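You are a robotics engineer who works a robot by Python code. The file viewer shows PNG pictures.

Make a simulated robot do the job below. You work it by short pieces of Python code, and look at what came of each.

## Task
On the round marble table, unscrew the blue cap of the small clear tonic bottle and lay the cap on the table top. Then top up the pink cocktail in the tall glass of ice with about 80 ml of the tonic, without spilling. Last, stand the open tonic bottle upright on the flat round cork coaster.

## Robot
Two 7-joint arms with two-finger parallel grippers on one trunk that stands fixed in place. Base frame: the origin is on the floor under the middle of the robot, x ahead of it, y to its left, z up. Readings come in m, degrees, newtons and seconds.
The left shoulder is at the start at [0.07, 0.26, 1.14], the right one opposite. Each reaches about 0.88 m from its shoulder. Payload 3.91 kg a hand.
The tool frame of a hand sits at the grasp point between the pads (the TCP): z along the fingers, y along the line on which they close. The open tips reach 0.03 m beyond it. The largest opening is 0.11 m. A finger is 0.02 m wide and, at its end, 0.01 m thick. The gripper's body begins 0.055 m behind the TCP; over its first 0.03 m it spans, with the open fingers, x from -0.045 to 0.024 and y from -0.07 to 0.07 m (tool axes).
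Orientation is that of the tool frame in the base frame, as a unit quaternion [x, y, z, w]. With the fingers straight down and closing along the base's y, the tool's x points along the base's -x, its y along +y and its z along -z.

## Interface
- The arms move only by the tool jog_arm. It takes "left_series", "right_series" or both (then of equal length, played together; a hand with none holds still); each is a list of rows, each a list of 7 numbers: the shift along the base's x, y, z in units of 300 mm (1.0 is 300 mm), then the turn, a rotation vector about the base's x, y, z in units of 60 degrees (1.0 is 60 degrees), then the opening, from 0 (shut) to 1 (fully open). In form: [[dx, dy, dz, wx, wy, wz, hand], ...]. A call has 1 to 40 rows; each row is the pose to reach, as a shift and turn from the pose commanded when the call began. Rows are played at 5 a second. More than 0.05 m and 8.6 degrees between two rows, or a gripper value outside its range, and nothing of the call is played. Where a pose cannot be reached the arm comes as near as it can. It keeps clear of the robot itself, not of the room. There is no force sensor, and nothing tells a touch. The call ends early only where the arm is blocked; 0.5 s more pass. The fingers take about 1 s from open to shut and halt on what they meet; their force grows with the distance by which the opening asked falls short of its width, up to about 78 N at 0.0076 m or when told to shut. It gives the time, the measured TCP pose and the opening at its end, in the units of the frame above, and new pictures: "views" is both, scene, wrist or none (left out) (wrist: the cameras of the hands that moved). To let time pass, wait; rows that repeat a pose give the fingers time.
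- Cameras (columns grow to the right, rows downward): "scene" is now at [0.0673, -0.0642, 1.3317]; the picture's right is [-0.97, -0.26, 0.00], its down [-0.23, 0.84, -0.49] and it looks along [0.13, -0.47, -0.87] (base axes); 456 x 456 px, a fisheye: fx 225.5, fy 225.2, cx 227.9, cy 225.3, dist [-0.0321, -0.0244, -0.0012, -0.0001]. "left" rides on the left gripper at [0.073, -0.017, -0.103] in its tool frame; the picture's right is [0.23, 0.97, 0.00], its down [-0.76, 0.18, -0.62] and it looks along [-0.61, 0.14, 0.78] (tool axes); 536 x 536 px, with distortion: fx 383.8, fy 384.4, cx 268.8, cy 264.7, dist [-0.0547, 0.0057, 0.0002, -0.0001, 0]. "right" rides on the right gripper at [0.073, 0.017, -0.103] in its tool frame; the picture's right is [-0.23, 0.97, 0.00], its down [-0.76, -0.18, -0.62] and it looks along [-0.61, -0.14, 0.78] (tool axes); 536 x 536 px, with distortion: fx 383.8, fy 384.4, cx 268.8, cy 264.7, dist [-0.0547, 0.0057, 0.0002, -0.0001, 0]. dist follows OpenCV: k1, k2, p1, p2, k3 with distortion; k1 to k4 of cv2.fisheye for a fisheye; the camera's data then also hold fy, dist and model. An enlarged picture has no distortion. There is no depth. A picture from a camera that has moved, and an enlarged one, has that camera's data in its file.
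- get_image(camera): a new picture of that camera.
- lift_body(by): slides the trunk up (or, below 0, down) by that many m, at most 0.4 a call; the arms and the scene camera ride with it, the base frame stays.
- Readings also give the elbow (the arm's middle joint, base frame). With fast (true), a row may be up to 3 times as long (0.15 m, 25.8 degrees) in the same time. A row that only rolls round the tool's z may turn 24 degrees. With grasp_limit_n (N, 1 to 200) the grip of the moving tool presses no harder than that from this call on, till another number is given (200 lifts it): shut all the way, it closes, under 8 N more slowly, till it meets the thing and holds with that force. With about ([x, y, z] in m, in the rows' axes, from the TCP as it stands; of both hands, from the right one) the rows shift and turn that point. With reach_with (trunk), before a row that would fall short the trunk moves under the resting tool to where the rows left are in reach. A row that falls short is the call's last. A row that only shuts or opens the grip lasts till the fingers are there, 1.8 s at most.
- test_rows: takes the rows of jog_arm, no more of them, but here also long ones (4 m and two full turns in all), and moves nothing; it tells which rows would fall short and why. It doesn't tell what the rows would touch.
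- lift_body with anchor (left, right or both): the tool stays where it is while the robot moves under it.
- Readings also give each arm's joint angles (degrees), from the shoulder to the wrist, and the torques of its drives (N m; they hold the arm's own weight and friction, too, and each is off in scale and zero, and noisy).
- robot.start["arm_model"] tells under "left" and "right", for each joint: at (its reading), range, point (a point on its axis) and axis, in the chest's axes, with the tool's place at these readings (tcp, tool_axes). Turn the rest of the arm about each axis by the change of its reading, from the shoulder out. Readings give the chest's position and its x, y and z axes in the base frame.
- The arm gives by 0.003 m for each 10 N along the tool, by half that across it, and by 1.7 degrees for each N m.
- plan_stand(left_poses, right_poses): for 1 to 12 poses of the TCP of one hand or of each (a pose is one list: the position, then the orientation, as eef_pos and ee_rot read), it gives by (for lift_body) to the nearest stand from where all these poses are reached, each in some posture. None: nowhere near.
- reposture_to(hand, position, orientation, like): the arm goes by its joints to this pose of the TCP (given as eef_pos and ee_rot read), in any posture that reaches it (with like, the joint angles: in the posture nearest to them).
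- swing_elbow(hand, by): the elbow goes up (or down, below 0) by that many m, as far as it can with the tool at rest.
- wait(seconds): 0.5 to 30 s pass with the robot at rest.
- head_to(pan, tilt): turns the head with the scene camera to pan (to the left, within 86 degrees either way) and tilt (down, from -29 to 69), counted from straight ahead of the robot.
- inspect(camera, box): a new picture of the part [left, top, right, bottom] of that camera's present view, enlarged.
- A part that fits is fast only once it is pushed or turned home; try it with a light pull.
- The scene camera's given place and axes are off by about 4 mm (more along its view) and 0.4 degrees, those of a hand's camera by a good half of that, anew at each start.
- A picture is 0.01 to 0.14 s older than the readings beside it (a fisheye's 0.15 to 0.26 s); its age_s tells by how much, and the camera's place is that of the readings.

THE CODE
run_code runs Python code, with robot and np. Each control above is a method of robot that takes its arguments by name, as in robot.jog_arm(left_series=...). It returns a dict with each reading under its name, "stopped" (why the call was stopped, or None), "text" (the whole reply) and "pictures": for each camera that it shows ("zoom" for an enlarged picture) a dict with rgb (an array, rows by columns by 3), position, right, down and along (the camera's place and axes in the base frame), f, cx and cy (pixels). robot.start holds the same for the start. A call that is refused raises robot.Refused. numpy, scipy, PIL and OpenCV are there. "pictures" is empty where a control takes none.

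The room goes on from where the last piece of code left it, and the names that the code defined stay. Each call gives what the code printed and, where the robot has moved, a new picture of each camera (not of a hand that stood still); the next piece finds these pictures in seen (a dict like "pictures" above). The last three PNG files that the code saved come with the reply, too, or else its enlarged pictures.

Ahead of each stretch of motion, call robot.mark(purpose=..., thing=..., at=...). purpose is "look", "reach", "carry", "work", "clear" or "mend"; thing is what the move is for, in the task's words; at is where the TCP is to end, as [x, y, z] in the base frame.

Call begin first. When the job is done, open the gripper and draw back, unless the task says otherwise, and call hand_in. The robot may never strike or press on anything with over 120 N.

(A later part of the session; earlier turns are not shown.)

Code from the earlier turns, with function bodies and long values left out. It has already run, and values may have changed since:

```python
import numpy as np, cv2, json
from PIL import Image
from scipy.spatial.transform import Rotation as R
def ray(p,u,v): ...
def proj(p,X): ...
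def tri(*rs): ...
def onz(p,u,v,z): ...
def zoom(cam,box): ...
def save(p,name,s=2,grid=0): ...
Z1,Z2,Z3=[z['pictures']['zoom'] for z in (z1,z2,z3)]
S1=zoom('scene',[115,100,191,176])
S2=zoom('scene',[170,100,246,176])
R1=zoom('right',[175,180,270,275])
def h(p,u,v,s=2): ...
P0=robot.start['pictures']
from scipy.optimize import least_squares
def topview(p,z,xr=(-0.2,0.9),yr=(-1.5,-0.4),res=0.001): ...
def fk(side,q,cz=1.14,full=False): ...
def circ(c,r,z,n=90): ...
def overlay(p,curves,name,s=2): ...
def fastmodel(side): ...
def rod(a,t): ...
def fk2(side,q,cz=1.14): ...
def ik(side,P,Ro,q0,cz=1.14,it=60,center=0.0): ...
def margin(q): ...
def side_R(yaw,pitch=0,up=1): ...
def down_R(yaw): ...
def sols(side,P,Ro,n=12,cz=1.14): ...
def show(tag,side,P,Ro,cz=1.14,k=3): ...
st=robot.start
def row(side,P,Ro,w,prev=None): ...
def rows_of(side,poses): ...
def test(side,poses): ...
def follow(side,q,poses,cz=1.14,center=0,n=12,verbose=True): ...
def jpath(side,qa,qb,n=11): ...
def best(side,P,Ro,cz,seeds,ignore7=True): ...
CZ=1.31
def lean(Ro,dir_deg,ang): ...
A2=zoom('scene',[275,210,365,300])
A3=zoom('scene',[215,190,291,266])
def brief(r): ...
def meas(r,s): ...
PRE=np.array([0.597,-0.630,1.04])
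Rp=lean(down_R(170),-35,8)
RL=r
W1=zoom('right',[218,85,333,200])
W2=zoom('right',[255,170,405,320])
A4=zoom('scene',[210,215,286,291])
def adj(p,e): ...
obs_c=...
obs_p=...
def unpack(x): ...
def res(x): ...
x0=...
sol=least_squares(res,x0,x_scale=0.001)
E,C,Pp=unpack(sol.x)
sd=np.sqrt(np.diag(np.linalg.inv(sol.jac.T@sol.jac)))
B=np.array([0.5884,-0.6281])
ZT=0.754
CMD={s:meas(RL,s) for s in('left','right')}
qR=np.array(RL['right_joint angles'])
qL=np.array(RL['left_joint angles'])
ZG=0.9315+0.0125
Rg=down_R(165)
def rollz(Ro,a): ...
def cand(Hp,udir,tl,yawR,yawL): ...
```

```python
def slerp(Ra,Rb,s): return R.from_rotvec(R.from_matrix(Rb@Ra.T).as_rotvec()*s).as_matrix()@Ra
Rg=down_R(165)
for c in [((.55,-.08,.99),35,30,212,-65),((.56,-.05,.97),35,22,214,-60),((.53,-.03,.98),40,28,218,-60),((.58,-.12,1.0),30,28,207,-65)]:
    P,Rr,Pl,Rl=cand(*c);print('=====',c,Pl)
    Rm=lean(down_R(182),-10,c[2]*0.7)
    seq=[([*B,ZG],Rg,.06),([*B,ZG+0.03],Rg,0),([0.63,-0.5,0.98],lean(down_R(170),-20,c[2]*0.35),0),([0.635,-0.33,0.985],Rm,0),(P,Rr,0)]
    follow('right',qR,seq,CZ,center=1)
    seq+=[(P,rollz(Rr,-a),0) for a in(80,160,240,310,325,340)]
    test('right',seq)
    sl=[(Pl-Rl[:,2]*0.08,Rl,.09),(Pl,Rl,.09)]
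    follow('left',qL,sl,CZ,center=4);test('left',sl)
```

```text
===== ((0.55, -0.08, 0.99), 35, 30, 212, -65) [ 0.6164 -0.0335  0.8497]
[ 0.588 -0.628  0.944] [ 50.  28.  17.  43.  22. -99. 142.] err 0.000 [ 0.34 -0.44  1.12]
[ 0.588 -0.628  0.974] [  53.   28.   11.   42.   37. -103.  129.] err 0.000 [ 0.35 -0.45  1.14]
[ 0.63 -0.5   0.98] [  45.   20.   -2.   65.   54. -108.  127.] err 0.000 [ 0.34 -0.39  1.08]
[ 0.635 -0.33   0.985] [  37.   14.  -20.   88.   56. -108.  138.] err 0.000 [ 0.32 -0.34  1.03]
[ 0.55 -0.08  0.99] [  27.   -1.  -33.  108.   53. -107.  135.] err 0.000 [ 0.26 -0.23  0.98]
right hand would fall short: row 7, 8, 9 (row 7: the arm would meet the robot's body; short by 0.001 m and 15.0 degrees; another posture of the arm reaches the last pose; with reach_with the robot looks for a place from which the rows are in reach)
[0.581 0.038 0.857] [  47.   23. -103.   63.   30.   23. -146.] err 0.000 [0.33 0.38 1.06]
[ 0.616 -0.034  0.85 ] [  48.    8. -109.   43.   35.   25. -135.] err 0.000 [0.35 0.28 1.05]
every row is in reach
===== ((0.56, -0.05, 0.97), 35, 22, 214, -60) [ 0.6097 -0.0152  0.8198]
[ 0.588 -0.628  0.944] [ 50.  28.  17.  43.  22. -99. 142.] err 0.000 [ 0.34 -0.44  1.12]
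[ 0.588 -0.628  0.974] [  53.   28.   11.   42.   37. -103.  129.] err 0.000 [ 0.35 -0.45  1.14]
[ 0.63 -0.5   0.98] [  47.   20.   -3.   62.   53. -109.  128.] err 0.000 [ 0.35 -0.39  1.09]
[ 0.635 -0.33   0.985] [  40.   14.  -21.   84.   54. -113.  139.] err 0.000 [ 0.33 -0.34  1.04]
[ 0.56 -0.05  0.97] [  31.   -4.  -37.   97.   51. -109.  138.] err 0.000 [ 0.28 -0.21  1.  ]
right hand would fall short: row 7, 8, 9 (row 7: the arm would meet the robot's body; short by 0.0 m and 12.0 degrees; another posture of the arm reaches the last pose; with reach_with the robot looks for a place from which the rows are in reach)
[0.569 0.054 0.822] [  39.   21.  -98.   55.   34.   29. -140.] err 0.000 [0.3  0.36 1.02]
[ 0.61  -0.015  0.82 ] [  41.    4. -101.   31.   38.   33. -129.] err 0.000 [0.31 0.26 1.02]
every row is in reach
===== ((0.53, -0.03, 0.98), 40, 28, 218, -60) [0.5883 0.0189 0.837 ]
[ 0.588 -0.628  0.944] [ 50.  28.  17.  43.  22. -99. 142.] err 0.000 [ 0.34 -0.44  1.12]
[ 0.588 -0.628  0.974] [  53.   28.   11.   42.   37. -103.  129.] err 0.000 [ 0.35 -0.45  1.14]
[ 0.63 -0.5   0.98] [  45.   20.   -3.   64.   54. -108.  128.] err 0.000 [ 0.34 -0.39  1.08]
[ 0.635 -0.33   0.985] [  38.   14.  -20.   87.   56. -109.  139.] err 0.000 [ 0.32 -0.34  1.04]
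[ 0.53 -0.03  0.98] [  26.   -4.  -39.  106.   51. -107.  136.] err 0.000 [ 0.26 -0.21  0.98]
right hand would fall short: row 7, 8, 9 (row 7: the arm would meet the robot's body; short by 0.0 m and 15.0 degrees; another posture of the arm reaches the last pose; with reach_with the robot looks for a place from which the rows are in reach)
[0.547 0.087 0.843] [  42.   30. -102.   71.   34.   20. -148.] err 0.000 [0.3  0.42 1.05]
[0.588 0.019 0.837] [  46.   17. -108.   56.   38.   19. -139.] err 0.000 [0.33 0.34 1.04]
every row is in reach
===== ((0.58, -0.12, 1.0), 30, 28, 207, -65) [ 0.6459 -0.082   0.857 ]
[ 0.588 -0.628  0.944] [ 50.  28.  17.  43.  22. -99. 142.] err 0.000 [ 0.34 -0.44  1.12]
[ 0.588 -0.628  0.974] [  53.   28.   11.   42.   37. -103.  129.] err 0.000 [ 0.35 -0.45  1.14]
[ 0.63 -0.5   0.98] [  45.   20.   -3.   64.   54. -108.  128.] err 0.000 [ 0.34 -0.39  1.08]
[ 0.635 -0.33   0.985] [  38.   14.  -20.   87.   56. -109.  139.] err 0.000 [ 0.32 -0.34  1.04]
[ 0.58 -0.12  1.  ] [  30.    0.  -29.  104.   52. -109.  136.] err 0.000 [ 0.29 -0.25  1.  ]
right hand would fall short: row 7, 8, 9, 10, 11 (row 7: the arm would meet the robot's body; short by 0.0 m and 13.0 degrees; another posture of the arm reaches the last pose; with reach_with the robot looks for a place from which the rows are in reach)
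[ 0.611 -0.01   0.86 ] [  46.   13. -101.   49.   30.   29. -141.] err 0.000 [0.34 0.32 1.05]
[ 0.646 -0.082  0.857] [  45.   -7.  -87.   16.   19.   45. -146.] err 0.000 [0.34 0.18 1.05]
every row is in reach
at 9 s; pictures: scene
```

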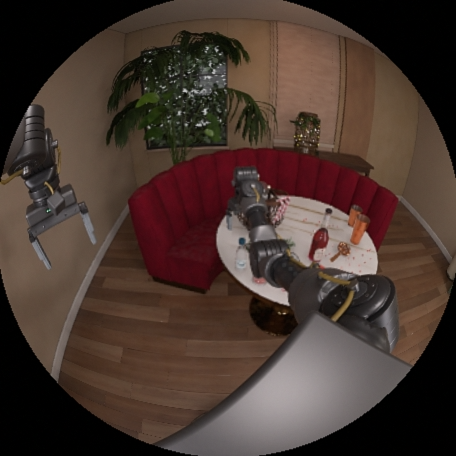

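```python
def bend(q): return np.degrees(np.arccos(np.cos(np.radians(q[4]))*np.cos(np.radians(q[5]))))
def tq(side,poses):
    r=robot.test_rows(**{side+'_series':rows_of(side,poses)});return r['text']
for ln in (10,20,25,30,35,40):
    P=np.array([0.62,-0.62,1.0]);Rr=lean(down_R(165),-35,ln)
    q,e,el=ik('right',P,Rr,qR,CZ,center=3)
    seq=[(P,Rr,0)]+[(P,rollz(Rr,-a),0) for a in(90,120,140,160,180,200,240,300)]
    print(ln,q.round(0),'bend %.0f'%bend(q),tq('right',seq)[:150])
```

```text
10 [  50.   26.   14.   54.   25. -100.  142.] bend 99 every row is in reach
20 [ 43.  24.  17.  66.  26. -95. 142.] bend 94 every row is in reach
25 [ 41.  22.  19.  71.  26. -91. 141.] bend 91 every row is in reach
30 [ 38.  21.  21.  75.  26. -87. 140.] bend 88 every row is in reach
35 [ 36.  18.  23.  78.  26. -83. 139.] bend 83 every row is in reach
40 [ 34.  16.  26.  81.  25. -78. 137.] bend 79 every row is in reach
at 9 s; pictures: scene
```

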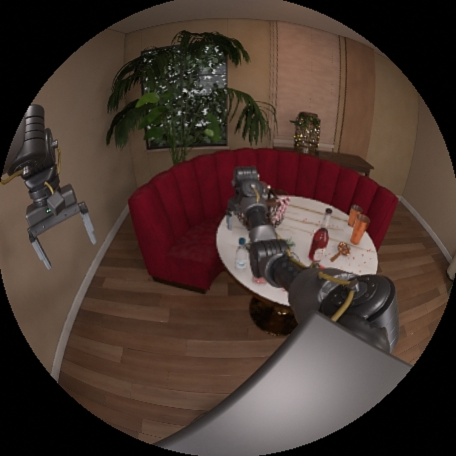

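```python
def cand(Hp,udir,tl,yawR,yawL,dl=0.106):
    Tl=lean(np.eye(3),udir,tl);Rr=Tl@down_R(yawR);P=np.array(Hp)
    return P,Rr,P+Rr[:,2]*dl,Tl@side_R(yawL)
out=[]
for tl in(15,20,25,30):
  for Hx,Hy in((.55,-.05),(.6,-.05),(.55,0.02),(.58,0.02),(.53,.07),(.6,-.1)):
    for zt in(0.89,0.92,0.95):
        u=np.degrees(np.arctan2(Hy+.26,Hx-.07))
        P,Rr,Pl,Rl=cand((Hx,Hy,zt),u+5,tl,u+195,-62)
        q,e,el=ik('right',P,Rr,[30,-5,-25,80,25,-100,145],CZ,it=40,center=1)
        ql,e2,el2=ik('left',Pl,Rl,[40,15,-100,50,30,30,-135],CZ,it=40,center=3)
        if e<1e-3 and e2<1e-3 and q[5]>-99 and ql[3]>28: print(tl,Hx,Hy,zt,q.round(0),el.round(2),ql.round(0))
```

```text
15 0.55 0.02 0.89 [ 26. -14. -33.  81.  28. -96. 143.] [ 0.25 -0.15  1.  ] [  36.   11.  -95.   35.   35.   40. -129.]
15 0.58 0.02 0.92 [ 31. -16. -31.  78.  28. -98. 143.] [ 0.28 -0.14  1.02] [  40.   12.  -95.   38.   33.   39. -128.]
15 0.53 0.07 0.89 [ 26. -18. -37.  79.  27. -95. 143.] [ 0.25 -0.13  1.  ] [  36.   21.  -98.   47.   37.   37. -130.]
20 0.55 0.02 0.89 [ 23. -14. -31.  85.  28. -92. 141.] [ 0.24 -0.15  0.99] [  37.   11.  -97.   35.   36.   40. -132.]
20 0.55 0.02 0.92 [ 25. -13. -34.  88.  29. -97. 143.] [ 0.25 -0.16  0.99] [  41.   17. -101.   50.   35.   31. -134.]
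20 0.58 0.02 0.92 [ 28. -16. -29.  82.  28. -94. 142.] [ 0.27 -0.14  1.01] [  41.   12.  -97.   37.   34.   38. -131.]
20 0.53 0.07 0.89 [ 23. -18. -35.  82.  27. -91. 141.] [ 0.23 -0.13  0.99] [  38.   21. -100.   48.   37.   35. -133.]
20 0.53 0.07 0.92 [ 25. -17. -37.  86.  28. -96. 143.] [ 0.24 -0.13  1.  ] [  41.   26. -103.   59.   36.   29. -135.]
25 0.55 -0.05 0.92 [ 20.  -7. -29.  99.  31. -95. 142.] [ 0.22 -0.2   0.97] [  40.    6. -100.   37.   37.   32. -137.]
25 0.55 0.02 0.89 [ 20. -15. -29.  88.  27. -87. 139.] [ 0.22 -0.15  0.98] [  38.   11.  -99.   34.   38.   39. -135.]
25 0.55 0.02 0.92 [ 22. -14. -32.  91.  29. -92. 141.] [ 0.23 -0.16  0.98] [  42.   18. -102.   49.   36.   30. -137.]
25 0.55 0.02 0.95 [ 25. -12. -34.  94.  29. -98. 143.] [ 0.25 -0.16  0.99] [  46.   22. -104.   60.   35.   24. -138.]
25 0.58 0.02 0.92 [ 25. -16. -28.  85.  28. -89. 140.] [ 0.25 -0.14  1.  ] [  42.   12.  -98.   36.   35.   38. -133.]
25 0.58 0.02 0.95 [ 28. -15. -30.  88.  29. -95. 142.] [ 0.26 -0.15  1.  ] [  46.   18. -102.   49.   34.   30. -135.]
25 0.53 0.07 0.89 [ 19. -18. -33.  85.  26. -86. 139.] [ 0.21 -0.13  0.98] [  39.   22. -103.   49.   38.   33. -137.]
25 0.53 0.07 0.92 [ 22. -17. -36.  89.  27. -91. 141.] [ 0.23 -0.13  0.99] [  43.   27. -105.   60.   36.   27. -139.]
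25 0.53 0.07 0.95 [ 24. -16. -38.  92.  28. -96. 143.] [ 0.24 -0.14  0.99] [  46.   30. -106.   69.   34.   22. -140.]
30 0.55 -0.05 0.92 [ 17.  -9. -26. 101.  30. -90. 139.] [ 0.2  -0.19  0.96] [  41.    6. -101.   36.   38.   32. -139.]
30 0.55 -0.05 0.95 [ 20.  -7. -29. 104.  31. -95. 142.] [ 0.22 -0.2   0.97] [  45.   12. -104.   50.   37.   24. -141.]
30 0.55 0.02 0.89 [ 16. -17. -25.  91.  25. -82. 136.] [ 0.2  -0.14  0.97] [  39.   12. -101.   35.   39.   37. -138.]
30 0.55 0.02 0.92 [ 19. -15. -29.  94.  27. -87. 138.] [ 0.21 -0.15  0.98] [  44.   18. -104.   50.   37.   28. -140.]
30 0.55 0.02 0.95 [ 22. -13. -32.  97.  29. -92. 141.] [ 0.23 -0.16  0.98] [  47.   22. -106.   60.   36.   23. -142.]
30 0.58 0.02 0.92 [ 22. -17. -25.  88.  26. -84. 138.] [ 0.23 -0.14  0.99] [  43.   12. -100.   35.   37.   37. -136.]
30 0.58 0.02 0.95 [ 24. -16. -28.  91.  28. -90. 139.] [ 0.24 -0.14  0.99] [  47.   18. -103.   49.   35.   29. -138.]
30 0.53 0.07 0.89 [ 16. -19. -30.  88.  24. -81. 137.] [ 0.19 -0.12  0.98] [  41.   23. -105.   50.   39.   31. -140.]
30 0.53 0.07 0.92 [ 18. -18. -33.  92.  26. -86. 138.] [ 0.21 -0.13  0.98] [  45.   27. -107.   61.   37.   25. -142.]
30 0.53 0.07 0.95 [ 21. -16. -36.  95.  28. -91. 141.] [ 0.22 -0.14  0.99] [  48.   31. -108.   70.   35.   21. -144.]
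at 9 s; pictures: none, as the robot has not moved
```

```python
from scipy.interpolate import PchipInterpolator, CubicSpline
from scipy.spatial.transform import RotationSpline
def make_path(start,wps,v=0.04,w=7.0,n=None,ramp=3):
    """start=(P,R,width); wps list of (P,R,width); returns list of poses, one per row"""
    K=[start]+list(wps)
    Ps=np.array([k[0] for k in K],float);Rs=R.from_matrix([k[1] for k in K]);Ws=np.array([k[2] for k in K],float)
    d=[max(np.linalg.norm(Ps[i+1]-Ps[i])/v,np.degrees((Rs[i+1]*Rs[i].inv()).magnitude())/w,1e-3) for i in range(len(K)-1)]
    t=np.r_[0,np.cumsum(d)]
    fp=PchipInterpolator(t,Ps);fw=PchipInterpolator(t,Ws)
    fr=RotationSpline(t,Rs) if len(K)>2 else (lambda tt:R.from_rotvec(np.outer(tt/t[-1],(Rs[1]*Rs[0].inv()).as_rotvec()))*Rs[0])
    tt=np.linspace(0,t[-1],600);pp=fp(tt);rr=fr(tt)
    ds=np.maximum(np.linalg.norm(np.diff(pp,axis=0),axis=1)/v,np.degrees((rr[1:]*rr[:-1].inv()).magnitude())/w)+1e-9
    s=np.r_[0,np.cumsum(ds)]
    if n is None: n=int(np.ceil(s[-1]+ramp))
    k=np.arange(n)+0.5;vel=np.minimum(1,np.minimum(k,n-k)/max(ramp,1e-6));sk=np.cumsum(vel)/vel.sum()*s[-1]
    tk=np.interp(sk,s,tt);tk[-1]=t[-1]
    return [(p,r_,float(w_)) for p,r_,w_ in zip(fp(tk),fr(tk).as_matrix(),fw(tk))]
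WID={'left':0.11,'right':0.11}
def cur(s): return (CMD[s][0],CMD[s][1],WID[s])
def go(left=None,right=None,views='none',**kw):
    global RL
    a={}
    n=max(len(x) for x in(left,right) if x)
    for s,x in(('left',left),('right',right)):
        if x: a[s+'_series']=rows_of(s,list(x)+[x[-1]]*(n-len(x)))
    if views!='none': kw['views']=views
    r=robot.jog_arm(**a,**kw);RL=r
    for s,x in(('left',left),('right',right)):
        if x:
            CMD[s]=(np.array(x[-1][0],float),x[-1][1]);WID[s]=x[-1][2]
            P,Ro=meas(r,s);print(s,'err mm',((P-CMD[s][0])*1000).round(1),'deg',np.degrees(R.from_matrix(Ro@CMD[s][1].T).as_rotvec()).round(2))
    brief(r);return r
HP,HR,HPl,HRl=cand((.578,0.0,.925),32,22,221,-62)
carry=[([*B,ZG+0.025],Rg,0),([0.63,-0.5,0.975],lean(down_R(170),-20,8),0),([0.645,-0.28,0.955],lean(down_R(190),0,17),0),(HP,HR,0)]
seq=[([*B,ZG],Rg,.06)]+carry
q=follow('right',qR,seq,CZ,center=1)
for extra in(0,15,25):
    print(extra,tq('right',seq+[(HP,rollz(HR,extra),0)]+[(HP,rollz(HR,-a),0) for a in(80,130,160,190,240,300,320,335)]))
sl=[(HPl-HRl[:,2]*0.08,HRl,.09),(HPl,HRl,.09)]
follow('left',qL,sl,CZ,center=4);print(tq('left',sl))
H2=np.array([0.53,-0.12])
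print(tq('left',sl+[([*H2,.885],side_R(-85),0)]))
LAY=np.array([0.37,-0.73,ZT+0.031]);Rlay=down_R(60)
Ru=rollz(HR,-315)
after=[(HP,rollz(HR,-a),0) for a in(100,200,315)]+[(HP-HR[:,2]*0.04,Ru,0),([0.6,-0.3,0.97],lean(down_R(140),0,17),0),([0.42,-0.66,0.97],lean(down_R(70),-45,10),0),(LAY+[0,0,.08],Rlay,0),(LAY,Rlay,0)]
q=follow('right',q,after,CZ,center=1)
print(tq('right',seq+after))
```

```text
[ 0.588 -0.628  0.944] [ 50.  28.  17.  43.  22. -99. 142.] err 0.000 [ 0.34 -0.44  1.12]
[ 0.588 -0.628  0.969] [  53.   28.   11.   41.   37. -102.  129.] err 0.000 [ 0.35 -0.44  1.14]
[ 0.63  -0.5    0.975] [  46.   20.   -3.   62.   54. -108.  127.] err 0.000 [ 0.35 -0.39  1.09]
[ 0.645 -0.28   0.955] [  38.    7.  -18.   80.   55. -105.  131.] err 0.000 [ 0.33 -0.29  1.03]
[0.578 0.    0.925] [ 29. -14. -34.  83.  51. -95. 125.] err 0.000 [ 0.27 -0.15  1.01]
0 right hand would fall short: row 5, 6, 7, 8, 9, 10, 11, 12 (row 5: the arm would meet the robot's body; short by 0.035 m and 4.0 degrees; another posture of the arm reaches the last pose; with reach_with the robot looks for a place from which the rows are in reach)
15 right hand would fall short: row 5, 6, 7, 8, 9, 10, 11, 12 (row 5: the arm would meet the robot's body; short by 0.035 m and 4.0 degrees; another posture of the arm reaches the last pose; with reach_with the robot looks for a place from which the rows are in reach)
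25 right hand would fall short: row 5, 6, 7, 8, 9, 10, 11, 12, 13, 14 (row 5: the arm would meet the robot's body; short by 0.035 m and 4.0 degrees; another posture of the arm reaches the last pose; with reach_with the robot looks for a place from which the rows are in reach)
[0.574 0.091 0.829] [  40.   24.  -97.   55.   33.   34. -138.] err 0.000 [0.3  0.39 1.03]
[0.612 0.021 0.827] [  42.    9. -101.   35.   39.   36. -128.] err 0.000 [0.32 0.29 1.03]
every row is in reach
every row is in reach
[0.578 0.    0.925] [ 25. -14. -23.  88.   7. -94.  59.] err 0.000 [ 0.25 -0.16  0.99]
[0.578 0.    0.925] [ 26. -16. -11.  86. -36. -95. -10.] err 0.000 [ 0.26 -0.15  1.  ]
[0.578 0.    0.925] [ 33. -17.  -3.  77. -76. -94. -91.] err 0.000 [ 0.29 -0.15  1.02]
[ 0.565 -0.008  0.962] [  27.  -23.   -0.   91.  -52. -104. -120.] err 0.000 [ 0.25 -0.11  1.01]
[ 0.6  -0.3   0.97] [  31.   -7.   22.   97.  -33. -111. -128.] err 0.000 [ 0.29 -0.23  1.  ]
[ 0.42 -0.66  0.97] [  22.   23.   45.   93.    1. -115. -120.] err 0.006 [ 0.22 -0.43  1.01]
[ 0.37  -0.73   0.865] [  21.   30.   53.   66.   -3. -102. -115.] err 0.000 [ 0.2  -0.47  1.02]
[ 0.37  -0.73   0.785] [  21.   31.   52.   50.   -8.  -86. -111.] err 0.000 [ 0.2  -0.47  1.03]
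right hand would fall short: row 5, 6, 7, 8, 10, 11, 12, 13 (row 5: the arm would meet the robot's body; short by 0.035 m and 4.0 degrees; another posture of the arm reaches the last pose; with reach_with the robot looks for a place from which the rows are in reach)
at 9 s; pictures: scene
```

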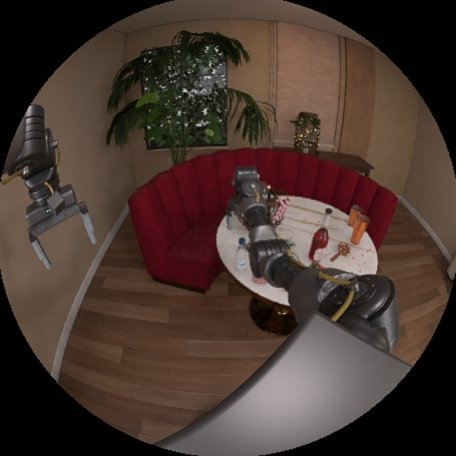

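```python
for c in [((.565,-.07,.935),30,25,212,-65),((.56,-.08,.945),30,30,211,-65),((.575,-.07,.955),30,30,211,-65),((.555,-.06,.945),32,28,213,-65),((.57,-.06,.945),32,27,213,-65)]:
    HP,HR,HPl,HRl=cand(*c);print('=====',c,HPl)
    carry=[([*B,ZG+0.025],Rg,0),([0.63,-0.5,0.975],lean(down_R(170),-20,10),0),([0.635,-0.29,0.965],lean(down_R(188),0,21),0),(HP,HR,0)]
    seq=[([*B,ZG],Rg,.06)]+carry
    q=follow('right',qR,seq,CZ,center=1,verbose=False)
    q,e,el=ik('right',HP,rollz(HR,-(q[6]-0)),np.r_[q[:6],0],CZ,it=40,center=3);print(q.round(0))
    print(tq('right',seq+[(HP,rollz(HR,-a),0) for a in(80,130,160,190,240,300,320,335,350)]))
    sl=[(HPl-HRl[:,2]*0.08,HRl,.09),(HPl,HRl,.09)]
    print(follow('left',qL,sl,CZ,center=4,verbose=False).round(0),tq('left',sl))
```

```text
===== ((0.565, -0.07, 0.935), 30, 25, 212, -65) [ 0.6038 -0.0476  0.8389]
[ 25.  -6. -31.  97.  50. -99.   3.]
right hand would fall short: row 11, 12, 13, 14 (row 11: the arm would meet the robot's body; short by 0.001 m and 163.0 degrees; another posture of the arm reaches the last pose; with reach_with the robot looks for a place from which the rows are in reach)
[  44.    4. -105.   35.   36.   31. -132.] every row is in reach
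===== ((0.56, -0.08, 0.945), 30, 30, 211, -65) [ 0.6059 -0.0535  0.8532]
[ 22.  -6. -28. 102.  51. -96.   2.]
right hand would fall short: row 11, 12, 13, 14 (row 11: the arm would meet the robot's body; short by 0.001 m and 174.0 degrees; another posture of the arm reaches the last pose; with reach_with the robot looks for a place from which the rows are in reach)
[  47.    6. -108.   41.   37.   26. -136.] every row is in reach
===== ((0.575, -0.07, 0.955), 30, 30, 211, -65) [ 0.6209 -0.0435  0.8632]
[ 25.  -8. -28.  99.  51. -97.   2.]
right hand would fall short: row 11, 12, 13, 14 (row 11: the arm would meet the robot's body; short by 0.001 m and 166.0 degrees; another posture of the arm reaches the last pose; with reach_with the robot looks for a place from which the rows are in reach)
[  48.    6. -108.   41.   36.   27. -134.] every row is in reach
===== ((0.555, -0.06, 0.945), 32, 28, 213, -65) [ 0.5972 -0.0336  0.8514]
[ 23.  -6. -32. 101.  50. -98.   2.]
right hand would fall short: row 11, 12, 13, 14 (row 11: the arm would meet the robot's body; short by 0.0 m and 167.0 degrees; another posture of the arm reaches the last pose; with reach_with the robot looks for a place from which the rows are in reach)
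[  47.   10. -108.   48.   36.   24. -136.] every row is in reach
===== ((0.57, -0.06, 0.945), 32, 27, 213, -65) [ 0.6108 -0.0345  0.8506]
[ 25.  -8. -30.  97.  50. -98.   2.]
right hand would fall short: row 11, 12, 13, 14 (row 11: the arm would meet the robot's body; short by 0.001 m and 174.0 degrees; another posture of the arm reaches the last pose; with reach_with the robot looks for a place from which the rows are in reach)
[  47.    8. -107.   42.   36.   27. -134.] every row is in reach
at 9 s; pictures: scene
```

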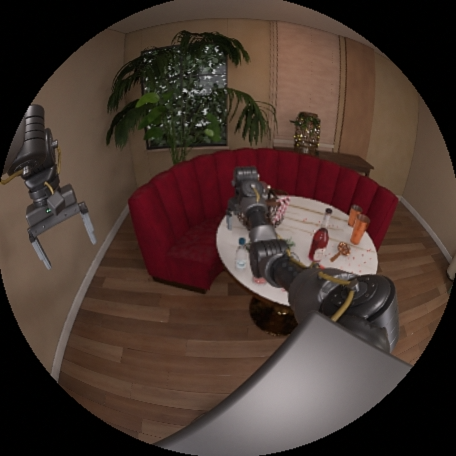

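```python
HC=((.565,-.065,.94),32,27,213,-65)
HP,HR,HPl,HRl=cand(*HC)
carry=[([*B,ZG+0.025],Rg,0),([0.63,-0.5,0.975],lean(down_R(170),-20,10),0),([0.635,-0.29,0.965],lean(down_R(188),0,21),0),(HP,HR,0)]
seq=[([*B,ZG],Rg,.06)]+carry
angs=list(range(40,241,40))+list(range(250,361,10))
print(list(enumerate(angs,6)))
print(tq('right',seq+[(HP,rollz(HR,-a),0) for a in angs]))
print(tq('right',seq+[(HP,rollz(HR,a),0) for a in range(5,60,5)]))
```

```text
[(6, 40), (7, 80), (8, 120), (9, 160), (10, 200), (11, 240), (12, 250), (13, 260), (14, 270), (15, 280), (16, 290), (17, 300), (18, 310), (19, 320), (20, 330), (21, 340), (22, 350), (23, 360)]
right hand would fall short: row 18, 19, 20, 21, 22, 23 (row 18: the arm would meet the robot's body; short by 0.002 m and 64.0 degrees; another posture of the arm reaches the last pose; with reach_with the robot looks for a place from which the rows are in reach)
every row is in reach
at 9 s; pictures: scene
```

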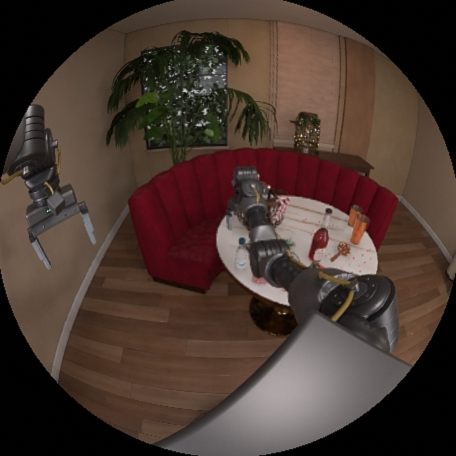

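```python
Rg=down_R(165)
robot.mark(purpose='reach',thing='blue cap of the tonic bottle',at=[*map(float,B),ZG])
path=make_path(cur('right'),[([B[0]+0.001,B[1],0.985],lean(Rg,-35,2),0.065),([*B,ZG],Rg,0.055)],v=0.022,ramp=2)
print(len(path))
r=go(right=path)
W3=zoom('right',[170,110,390,330]);save(W3,'w3.png')
A5=zoom('scene',[205,200,281,276]);save(A5,'a5.png')
```

```text
7
right err mm [ 0.3 -0.3 -0.9] deg [ 0.01  0.11 -0.06]
t 10.8 stopped None chest [-0.0003, 0.0002, 1.3091]
left [0.5267, -0.0259, 1.3063] [0.001, 1.0, 0.0, 0.0] w 0.11 q [143.3, -13.2, -135.7, 76.5, -38.7, 62.8, -172.0] el [0.3058, 0.1521, 1.5859] tq [19.48, 7.72, 2.67, -7.15, -0.43, -0.27, 0.26]
right [0.5887, -0.6284, 0.9431] [0.991, -0.131, -0.001, 0.0] w 0.0547 q [48.5, 27.8, 21.6, 45.3, 3.6, -99.6, 156.8] el [0.3363, -0.4476, 1.1124] tq [17.29, 8.65, -0.49, 5.38, -0.07, 0.0, 0.04]
right joints allow a turn about the tool's z of [60.0, -360.0]
at 11 s; pictures: scene, right, w3.png, a5.png
```

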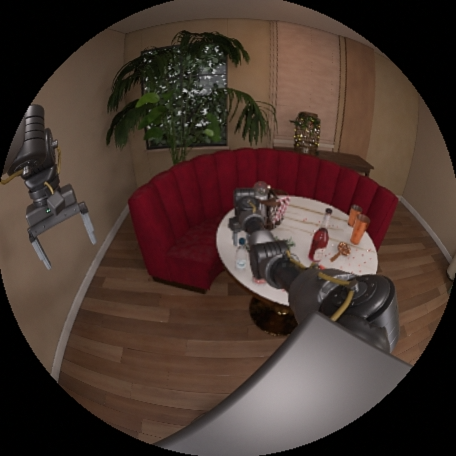

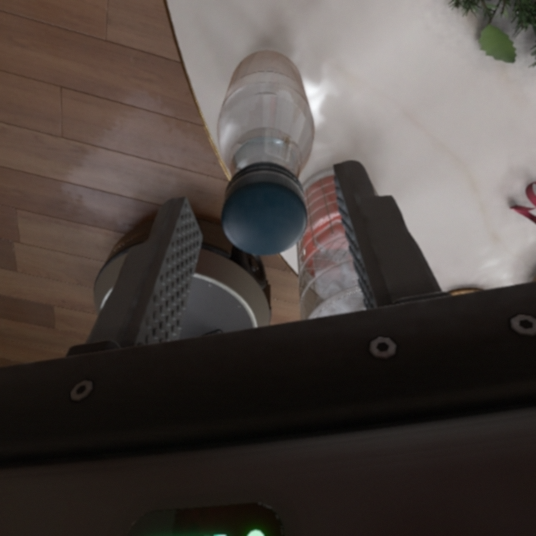

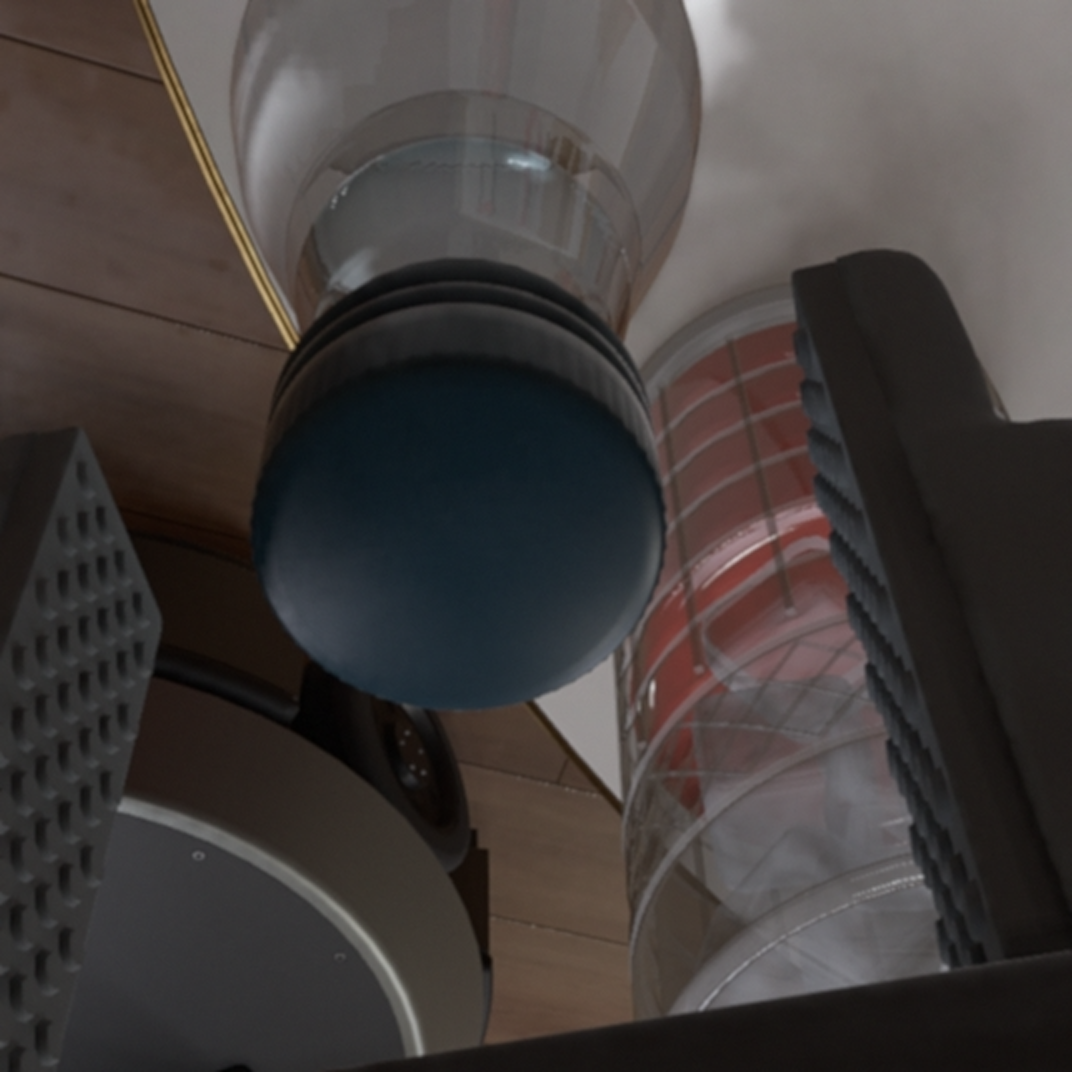

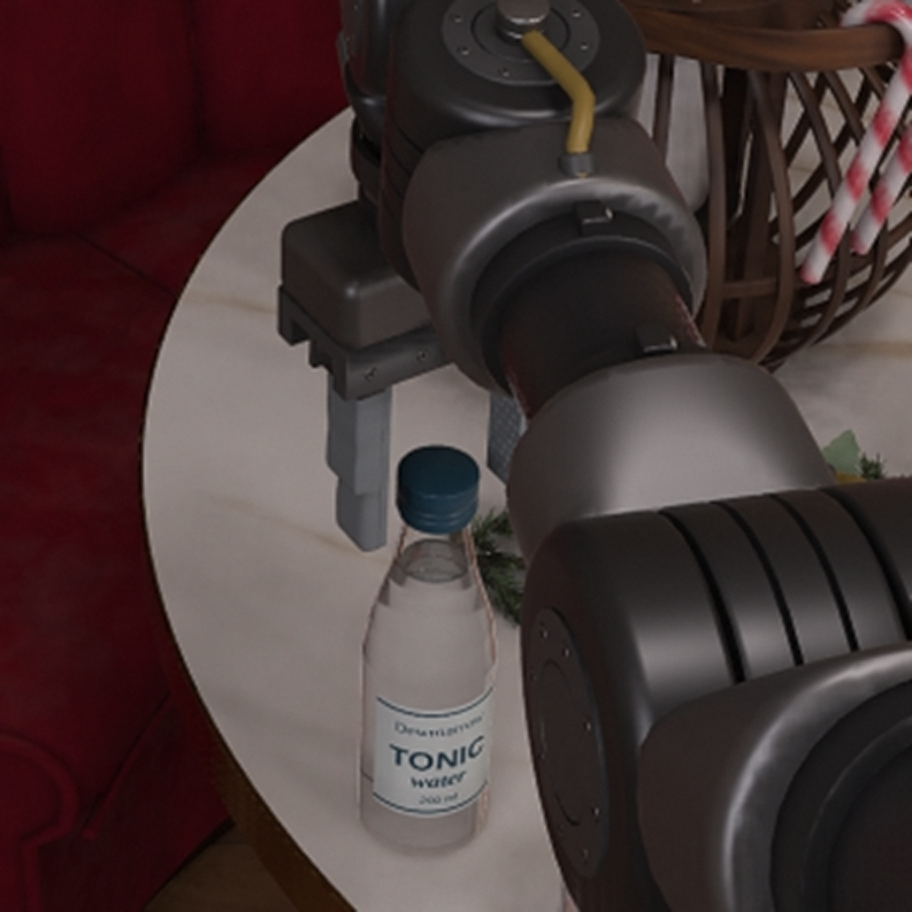

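```python
obs_c.append(('r',W3,2,'cap',[(251,528),(666,530),(455,356),(460,710),(310,664),(612,652),(310,405),(605,400)]))
obs_c.append(('s',A5,2,'cap',[(398,471),(480,475),(440,446),(439,498)]))
sol=least_squares(res,sol.x,x_scale=0.001);E,C,Pp=unpack(sol.x)
print(E,{k:np.round(v,4) for k,v in C.items()},np.std(sol.fun))
Pm,Rm=meas(RL,'right')
print('cap top in tool',Rm.T@(np.array(C['cap'][:3])-Pm))
def tool(Pm,Rm,p): return np.array(p)@Rm.T+Pm
w=0.0547/2
cs=[tool(Pm,Rm,[[.01,s*w,-0.0],[.01,s*w,.03],[-.01,s*w,.03],[-.01,s*w,0]]) for s in(1,-1)]+[circ(C['cap'],.0152,C['cap'][2]),circ(C['cap'],.015,C['cap'][2]-0.018)]
overlay(adj(W3,E['r']),cs,'o1.png');overlay(adj(A5,E['s']),cs,'o2.png')
```

```text
{'r': array([ 0.0023,  0.0005,  0.0004, -0.0005, -0.0013,  0.0009]), 's': array([ 0.0006, -0.0017, -0.0049,  0.0028,  0.0025,  0.0003])} {'cap': array([ 0.5883, -0.6281,  0.9318,  0.0152]), 'rim': array([ 0.4767, -0.6353,  0.9016,  0.0389]), 'bbase': array([ 0.5883, -0.6281,  0.7561,  0.0252]), 'gbase': array([ 0.4767, -0.6353,  0.7551,  0.0353]), 'coast': array([ 0.2745, -0.6983,  0.7581,  0.0498])} 0.7709038400422621
cap top in tool [-0.0005 -0.0002  0.0113]
at 11 s; pictures: o1.png, o2.png
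```

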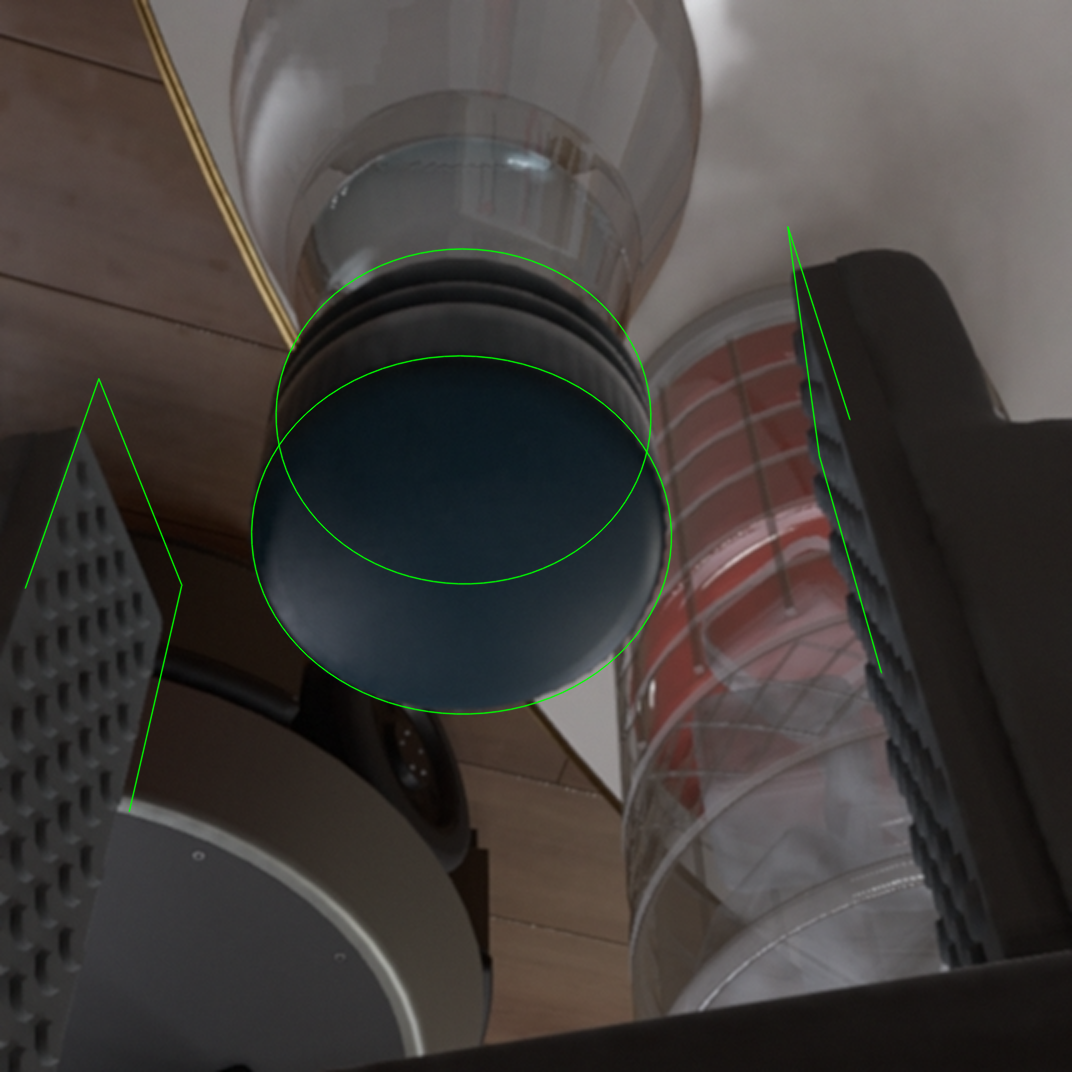

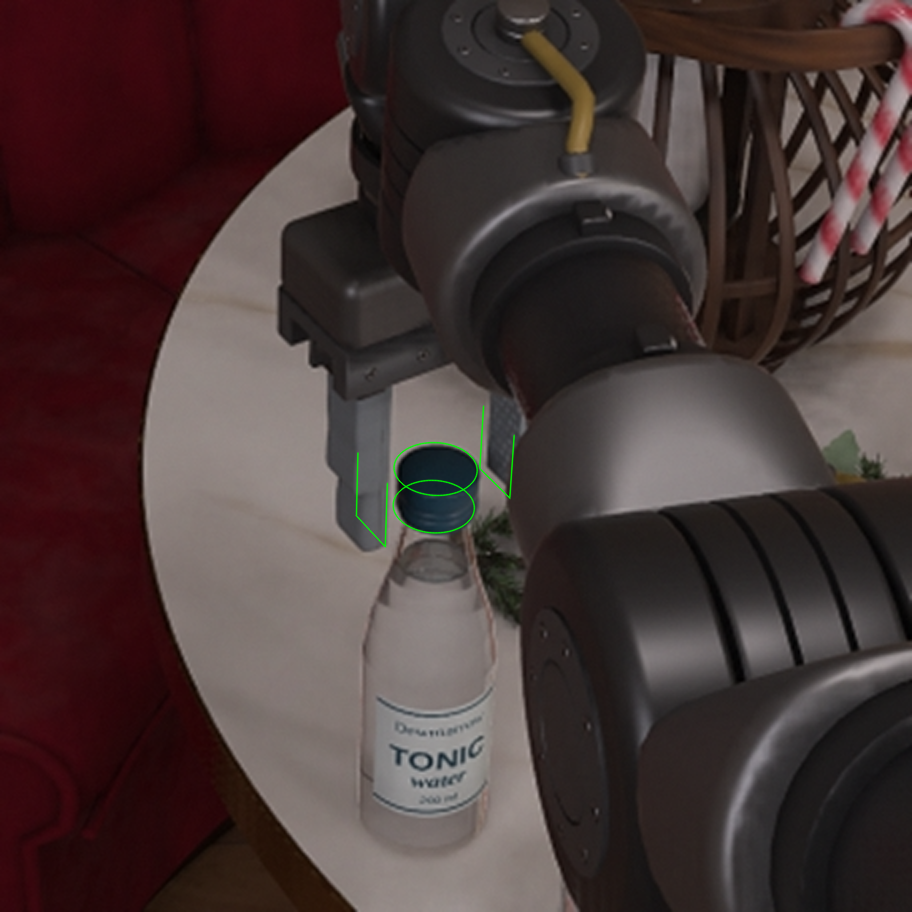

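```python
a=cv2.resize(P0['right']['rgb'][190:270,90:170].copy(),None,fx=8,fy=8,interpolation=cv2.INTER_CUBIC)
b=cv2.resize(P0['right']['rgb'][130:210,390:470].copy(),None,fx=8,fy=8,interpolation=cv2.INTER_CUBIC)
Image.fromarray(np.hstack([a,b])).save('f1.png')
F2=zoom('right',[160,180,250,270]);F3=zoom('right',[310,150,400,240])
im=np.hstack([F2['rgb'],F3['rgb']]).astype(float);Image.fromarray((255*(im/255)**0.6).astype(np.uint8)).save('f2.png')
```

```text
at 11 s; pictures: f1.png, f2.png
```

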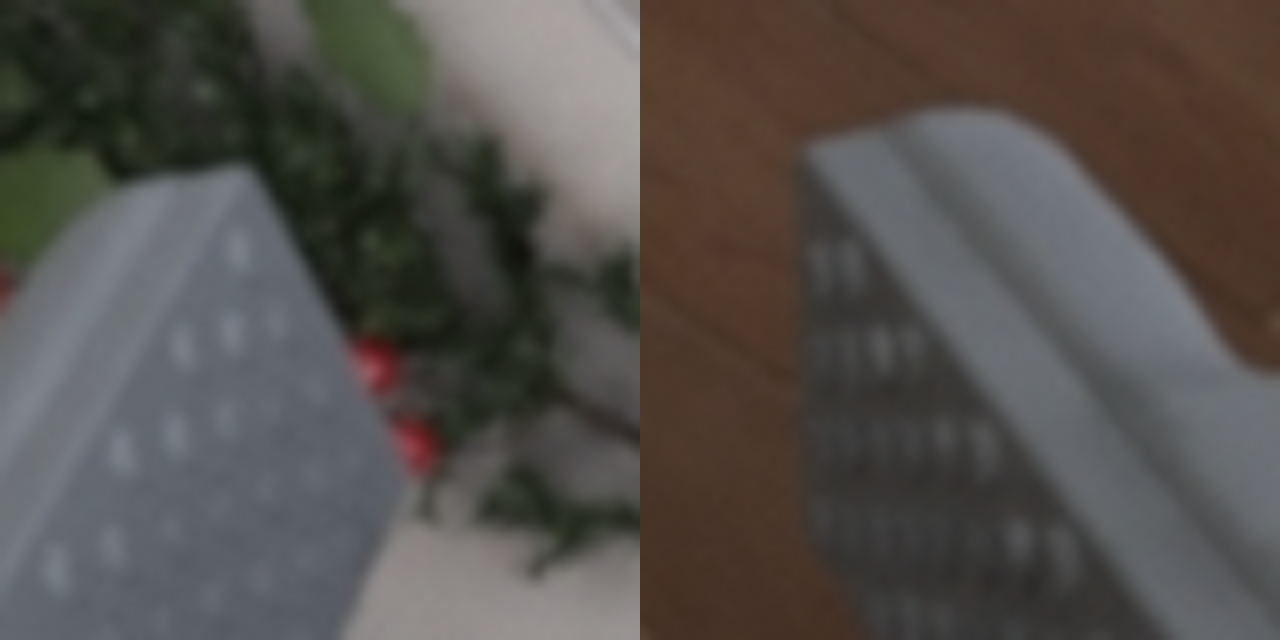

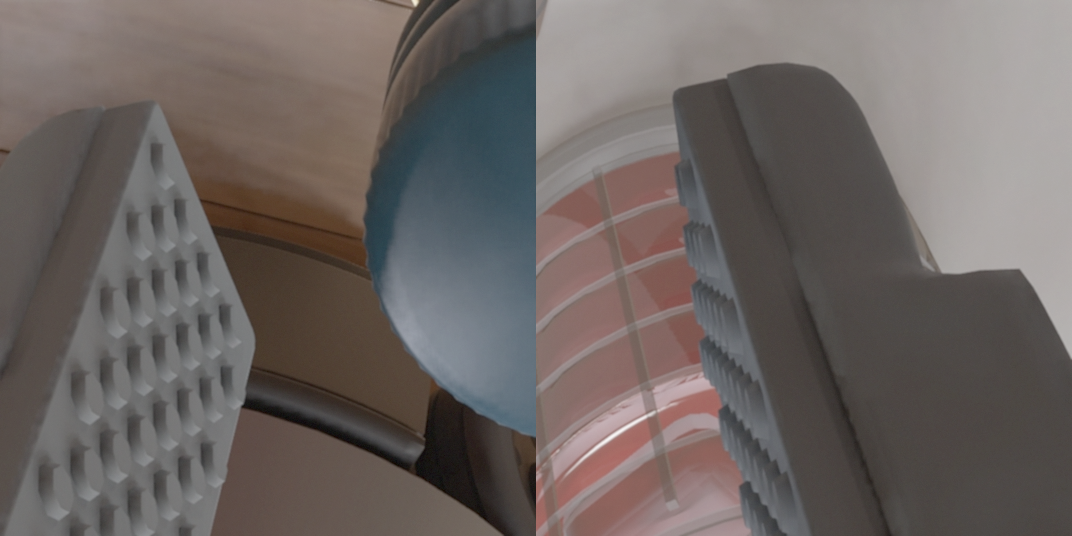

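```python
P00,R00=meas(st,'right')
def f8(u,v,x0,y0): return (x0+(u+.5)/8-.5,y0+(v+.5)/8-.5)
fing=[(P0['right'],P00,R00,0.1102,-1,1,f8(248,162,90,190)),(P0['right'],P00,R00,0.1102,-1,-1,f8(409,474,90,190)),
      (P0['right'],P00,R00,0.1102,1,1,f8(161,150,390,130)),(P0['right'],P00,R00,0.1102,1,-1,f8(164,540,390,130)),
      (F2,Pm,Rm,0.0547,-1,1,(156,100)),(F2,Pm,Rm,0.0547,-1,-1,(256,340)),(F3,Pm,Rm,0.0547,1,1,(672-536,90))]
def res2(x):
    out=list(res(x[:35]));tz,hw,off=x[35:38]
    for p,Pq,Rq,w,sy,sx,uv in fing:
        o,d=ray(adj(p,x[0:6]),*uv);X=tool(Pq,Rq,[sx*hw,sy*(w/2+off),tz]);out+=list(np.cross(X-o,d)/0.0004)
    out+=[(tz-0.028)/0.004,(hw-0.01)/0.003,off/0.002]
    return np.array(out)
sol2=least_squares(res2,np.r_[sol.x,0.028,0.01,0],x_scale=0.001);E,C,Pp=unpack(sol2.x)
sd=np.sqrt(np.diag(np.linalg.inv(sol2.jac.T@sol2.jac)))
print(E,{k:np.round(v,4) for k,v in C.items()},np.std(sol2.fun),sol2.x[35:],sd[35:],sol2.fun[-24:].round(1))
print('cap top in tool',Rm.T@(np.array(C['cap'][:3])-Pm))
```

```text
{'r': array([ 0.0017,  0.0007,  0.001 , -0.0003, -0.0001,  0.0006]), 's': array([ 0.0006, -0.0019, -0.0049,  0.0026,  0.0022,  0.0001])} {'cap': array([ 0.5883, -0.6278,  0.932 ,  0.0152]), 'rim': array([ 0.4768, -0.6351,  0.9018,  0.0389]), 'bbase': array([ 0.5883, -0.6278,  0.7562,  0.0251]), 'gbase': array([ 0.4768, -0.6351,  0.7552,  0.0351]), 'coast': array([ 0.2749, -0.6983,  0.7582,  0.0499])} 1.1628801659853734 [0.0269 0.0094 0.0009] [0.0015 0.0002 0.0004] [ 3.4  4.1 -0.7  2.6  2.8  0.   2.3  3.6  2.1  2.   1.2  1.6  3.5  3.3
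  0.3  3.3  3.5  0.1  5.   2.8 -2.2 -0.3 -0.2  0.5]
cap top in tool [-0.0005 -0.0004  0.0111]
at 11 s; pictures: none, as the robot has not moved
```

```python
def res3(x,FF):
    out=[]
    for p,Pq,Rq,w,sy,sx,uv in FF:
        o,d=ray(adj(p,E['r']),*uv);X=tool(Pq,Rq,[x[0]+sx*x[3],x[1]+sy*(w/2+x[4]),x[2]]);out+=list(np.cross(X-o,d)/0.0002)
    return np.array(out)
s3=least_squares(res3,[0,0,.028,.01,0],x_scale=.001,args=(fing,));print(s3.x,np.std(s3.fun),np.sqrt(np.diag(np.linalg.inv(s3.jac.T@s3.jac))))
for p,Pq,Rq in((P0['right'],P00,R00),(F2,Pm,Rm)): print(Rq.T@(p['position']-Pq),Rq.T@p['along'])
def res4(x):
    pp=adj(W3,E['r']);return [np.hypot(*(onz(pp,(u+.5)/2-.5,(v+.5)/2-.5,x[2])[:2]-x[:2]))-0.0152 for u,v in obs_c[-2][4]]
s4=least_squares(res4,C['cap'][:3],x_scale=.001);print(Rm.T@(s4.x-Pm))
```

```text
[0.0006 0.0002 0.0258 0.0094 0.0005] 3.548805466694139 [0.0004 0.0001 0.0008 0.0001 0.0003]
[ 0.0743  0.0186 -0.1043] [-0.6071 -0.1414  0.7821]
[ 0.0702  0.0158 -0.1027] [-0.6071 -0.1425  0.7818]
[-0.0008 -0.0009  0.012 ]
at 11 s; pictures: none, as the robot has not moved
```

```python
MOUNT={'right':np.array([0.073,0.017,-0.103]),'left':np.array([0.073,-0.017,-0.103])}
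def remount(p,Pq,Rq,side='right'):
    p.setdefault('given',np.array(p['position']));p['position']=np.array(Pq)+Rq@MOUNT[side];return p
for p in(P0['right'],Z2,Z3,R1): remount(p,P00,R00)
for p in(W1,W2): remount(p,[0.5979,-0.629,1.0394],R.from_quat([0.994,-0.089,0.061,0.034]).as_matrix())
for p in(W3,F2,F3): remount(p,Pm,Rm)
print([p['given']-p['position'] for p in(Z2,W1,W3)])
sol2=least_squares(res2,sol2.x,x_scale=0.001);E,C,Pp=unpack(sol2.x)
sd=np.sqrt(np.diag(np.linalg.inv(sol2.jac.T@sol2.jac)))
print(E,{k:np.round(v,4) for k,v in C.items()},np.std(sol2.fun),sol2.x[35:],sd[35:],sol2.fun[-24:].round(1))
print('cap top in tool',Rm.T@(np.array(C['cap'][:3])-Pm))
s4=least_squares(res4,C['cap'][:3],x_scale=.001);print(Rm.T@(s4.x-Pm))
```

```text
[array([-0.0013,  0.0016,  0.0013]), array([-0.0021,  0.0007, -0.0002]), array([-0.0024,  0.0019, -0.0003])]
{'r': array([ 0.0021,  0.0007,  0.0004,  0.    ,  0.0002, -0.0002]), 's': array([ 0.0003, -0.0016, -0.0044,  0.003 ,  0.0022, -0.0001])} {'cap': array([ 0.5898, -0.6292,  0.9305,  0.0153]), 'rim': array([ 0.478 , -0.6363,  0.9007,  0.039 ]), 'bbase': array([ 0.5898, -0.6292,  0.7547,  0.0254]), 'gbase': array([ 0.478 , -0.6363,  0.7537,  0.0353]), 'coast': array([ 0.2757, -0.6997,  0.7567,  0.05  ])} 0.7416150214545828 [0.0284 0.0098 0.001 ] [0.0015 0.0002 0.0004] [ 0.6  0.6 -0.1 -0.   0.7 -0.4  0.1  0.1  0.1 -0.  -0.8 -0.2  0.4  0.5
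  0.1  0.1 -0.  -0.1  0.   0.1 -0.   0.1 -0.1  0.5]
cap top in tool [0.0013 0.0005 0.0126]
[0.0023 0.0009 0.0113]
at 11 s; pictures: none, as the robot has not moved
```

```python
ZT=0.753;B=np.array([0.5899,-0.6293]);G=np.array([0.478,-0.6363]);CO=np.array([0.2757,-0.6997])
Pg=CMD['right'][0]+Rg@np.array([0.0018,0.0006,0.0003])
r=go(right=[(Pg,Rg,0.042),(Pg,Rg,0.0)])
def wz(side,box,r=None):
    r=r or RL;return remount(zoom(side,box),*meas(r,side),side)
W4=wz('right',[170,110,390,330]);save(W4,'w3.png')
```

```text
right err mm [ 0.7  0.7 -0.2] deg [ 0.13  0.1  -0.06]
t 11.7 stopped None chest [-0.0005, 0.0003, 1.3091]
left [0.5265, -0.0258, 1.3063] [0.001, 1.0, 0.0, 0.0] w 0.11 q [143.3, -13.2, -135.7, 76.5, -38.7, 62.8, -172.0] el [0.3058, 0.1521, 1.5859] tq [19.4, 8.13, 2.38, -6.74, -0.47, -0.28, 0.25]
right [0.5907, -0.6284, 0.9435] [0.991, -0.131, -0.001, -0.001] w 0.0286 q [49.0, 28.0, 21.6, 44.3, 3.6, -99.0, 156.8] el [0.3365, -0.4478, 1.1154] tq [18.26, 8.66, -0.43, 4.85, -0.05, -0.06, 0.05]
right joints allow a turn about the tool's z of [60.0, -360.0]
at 12 s; pictures: scene, right, w3.png
```

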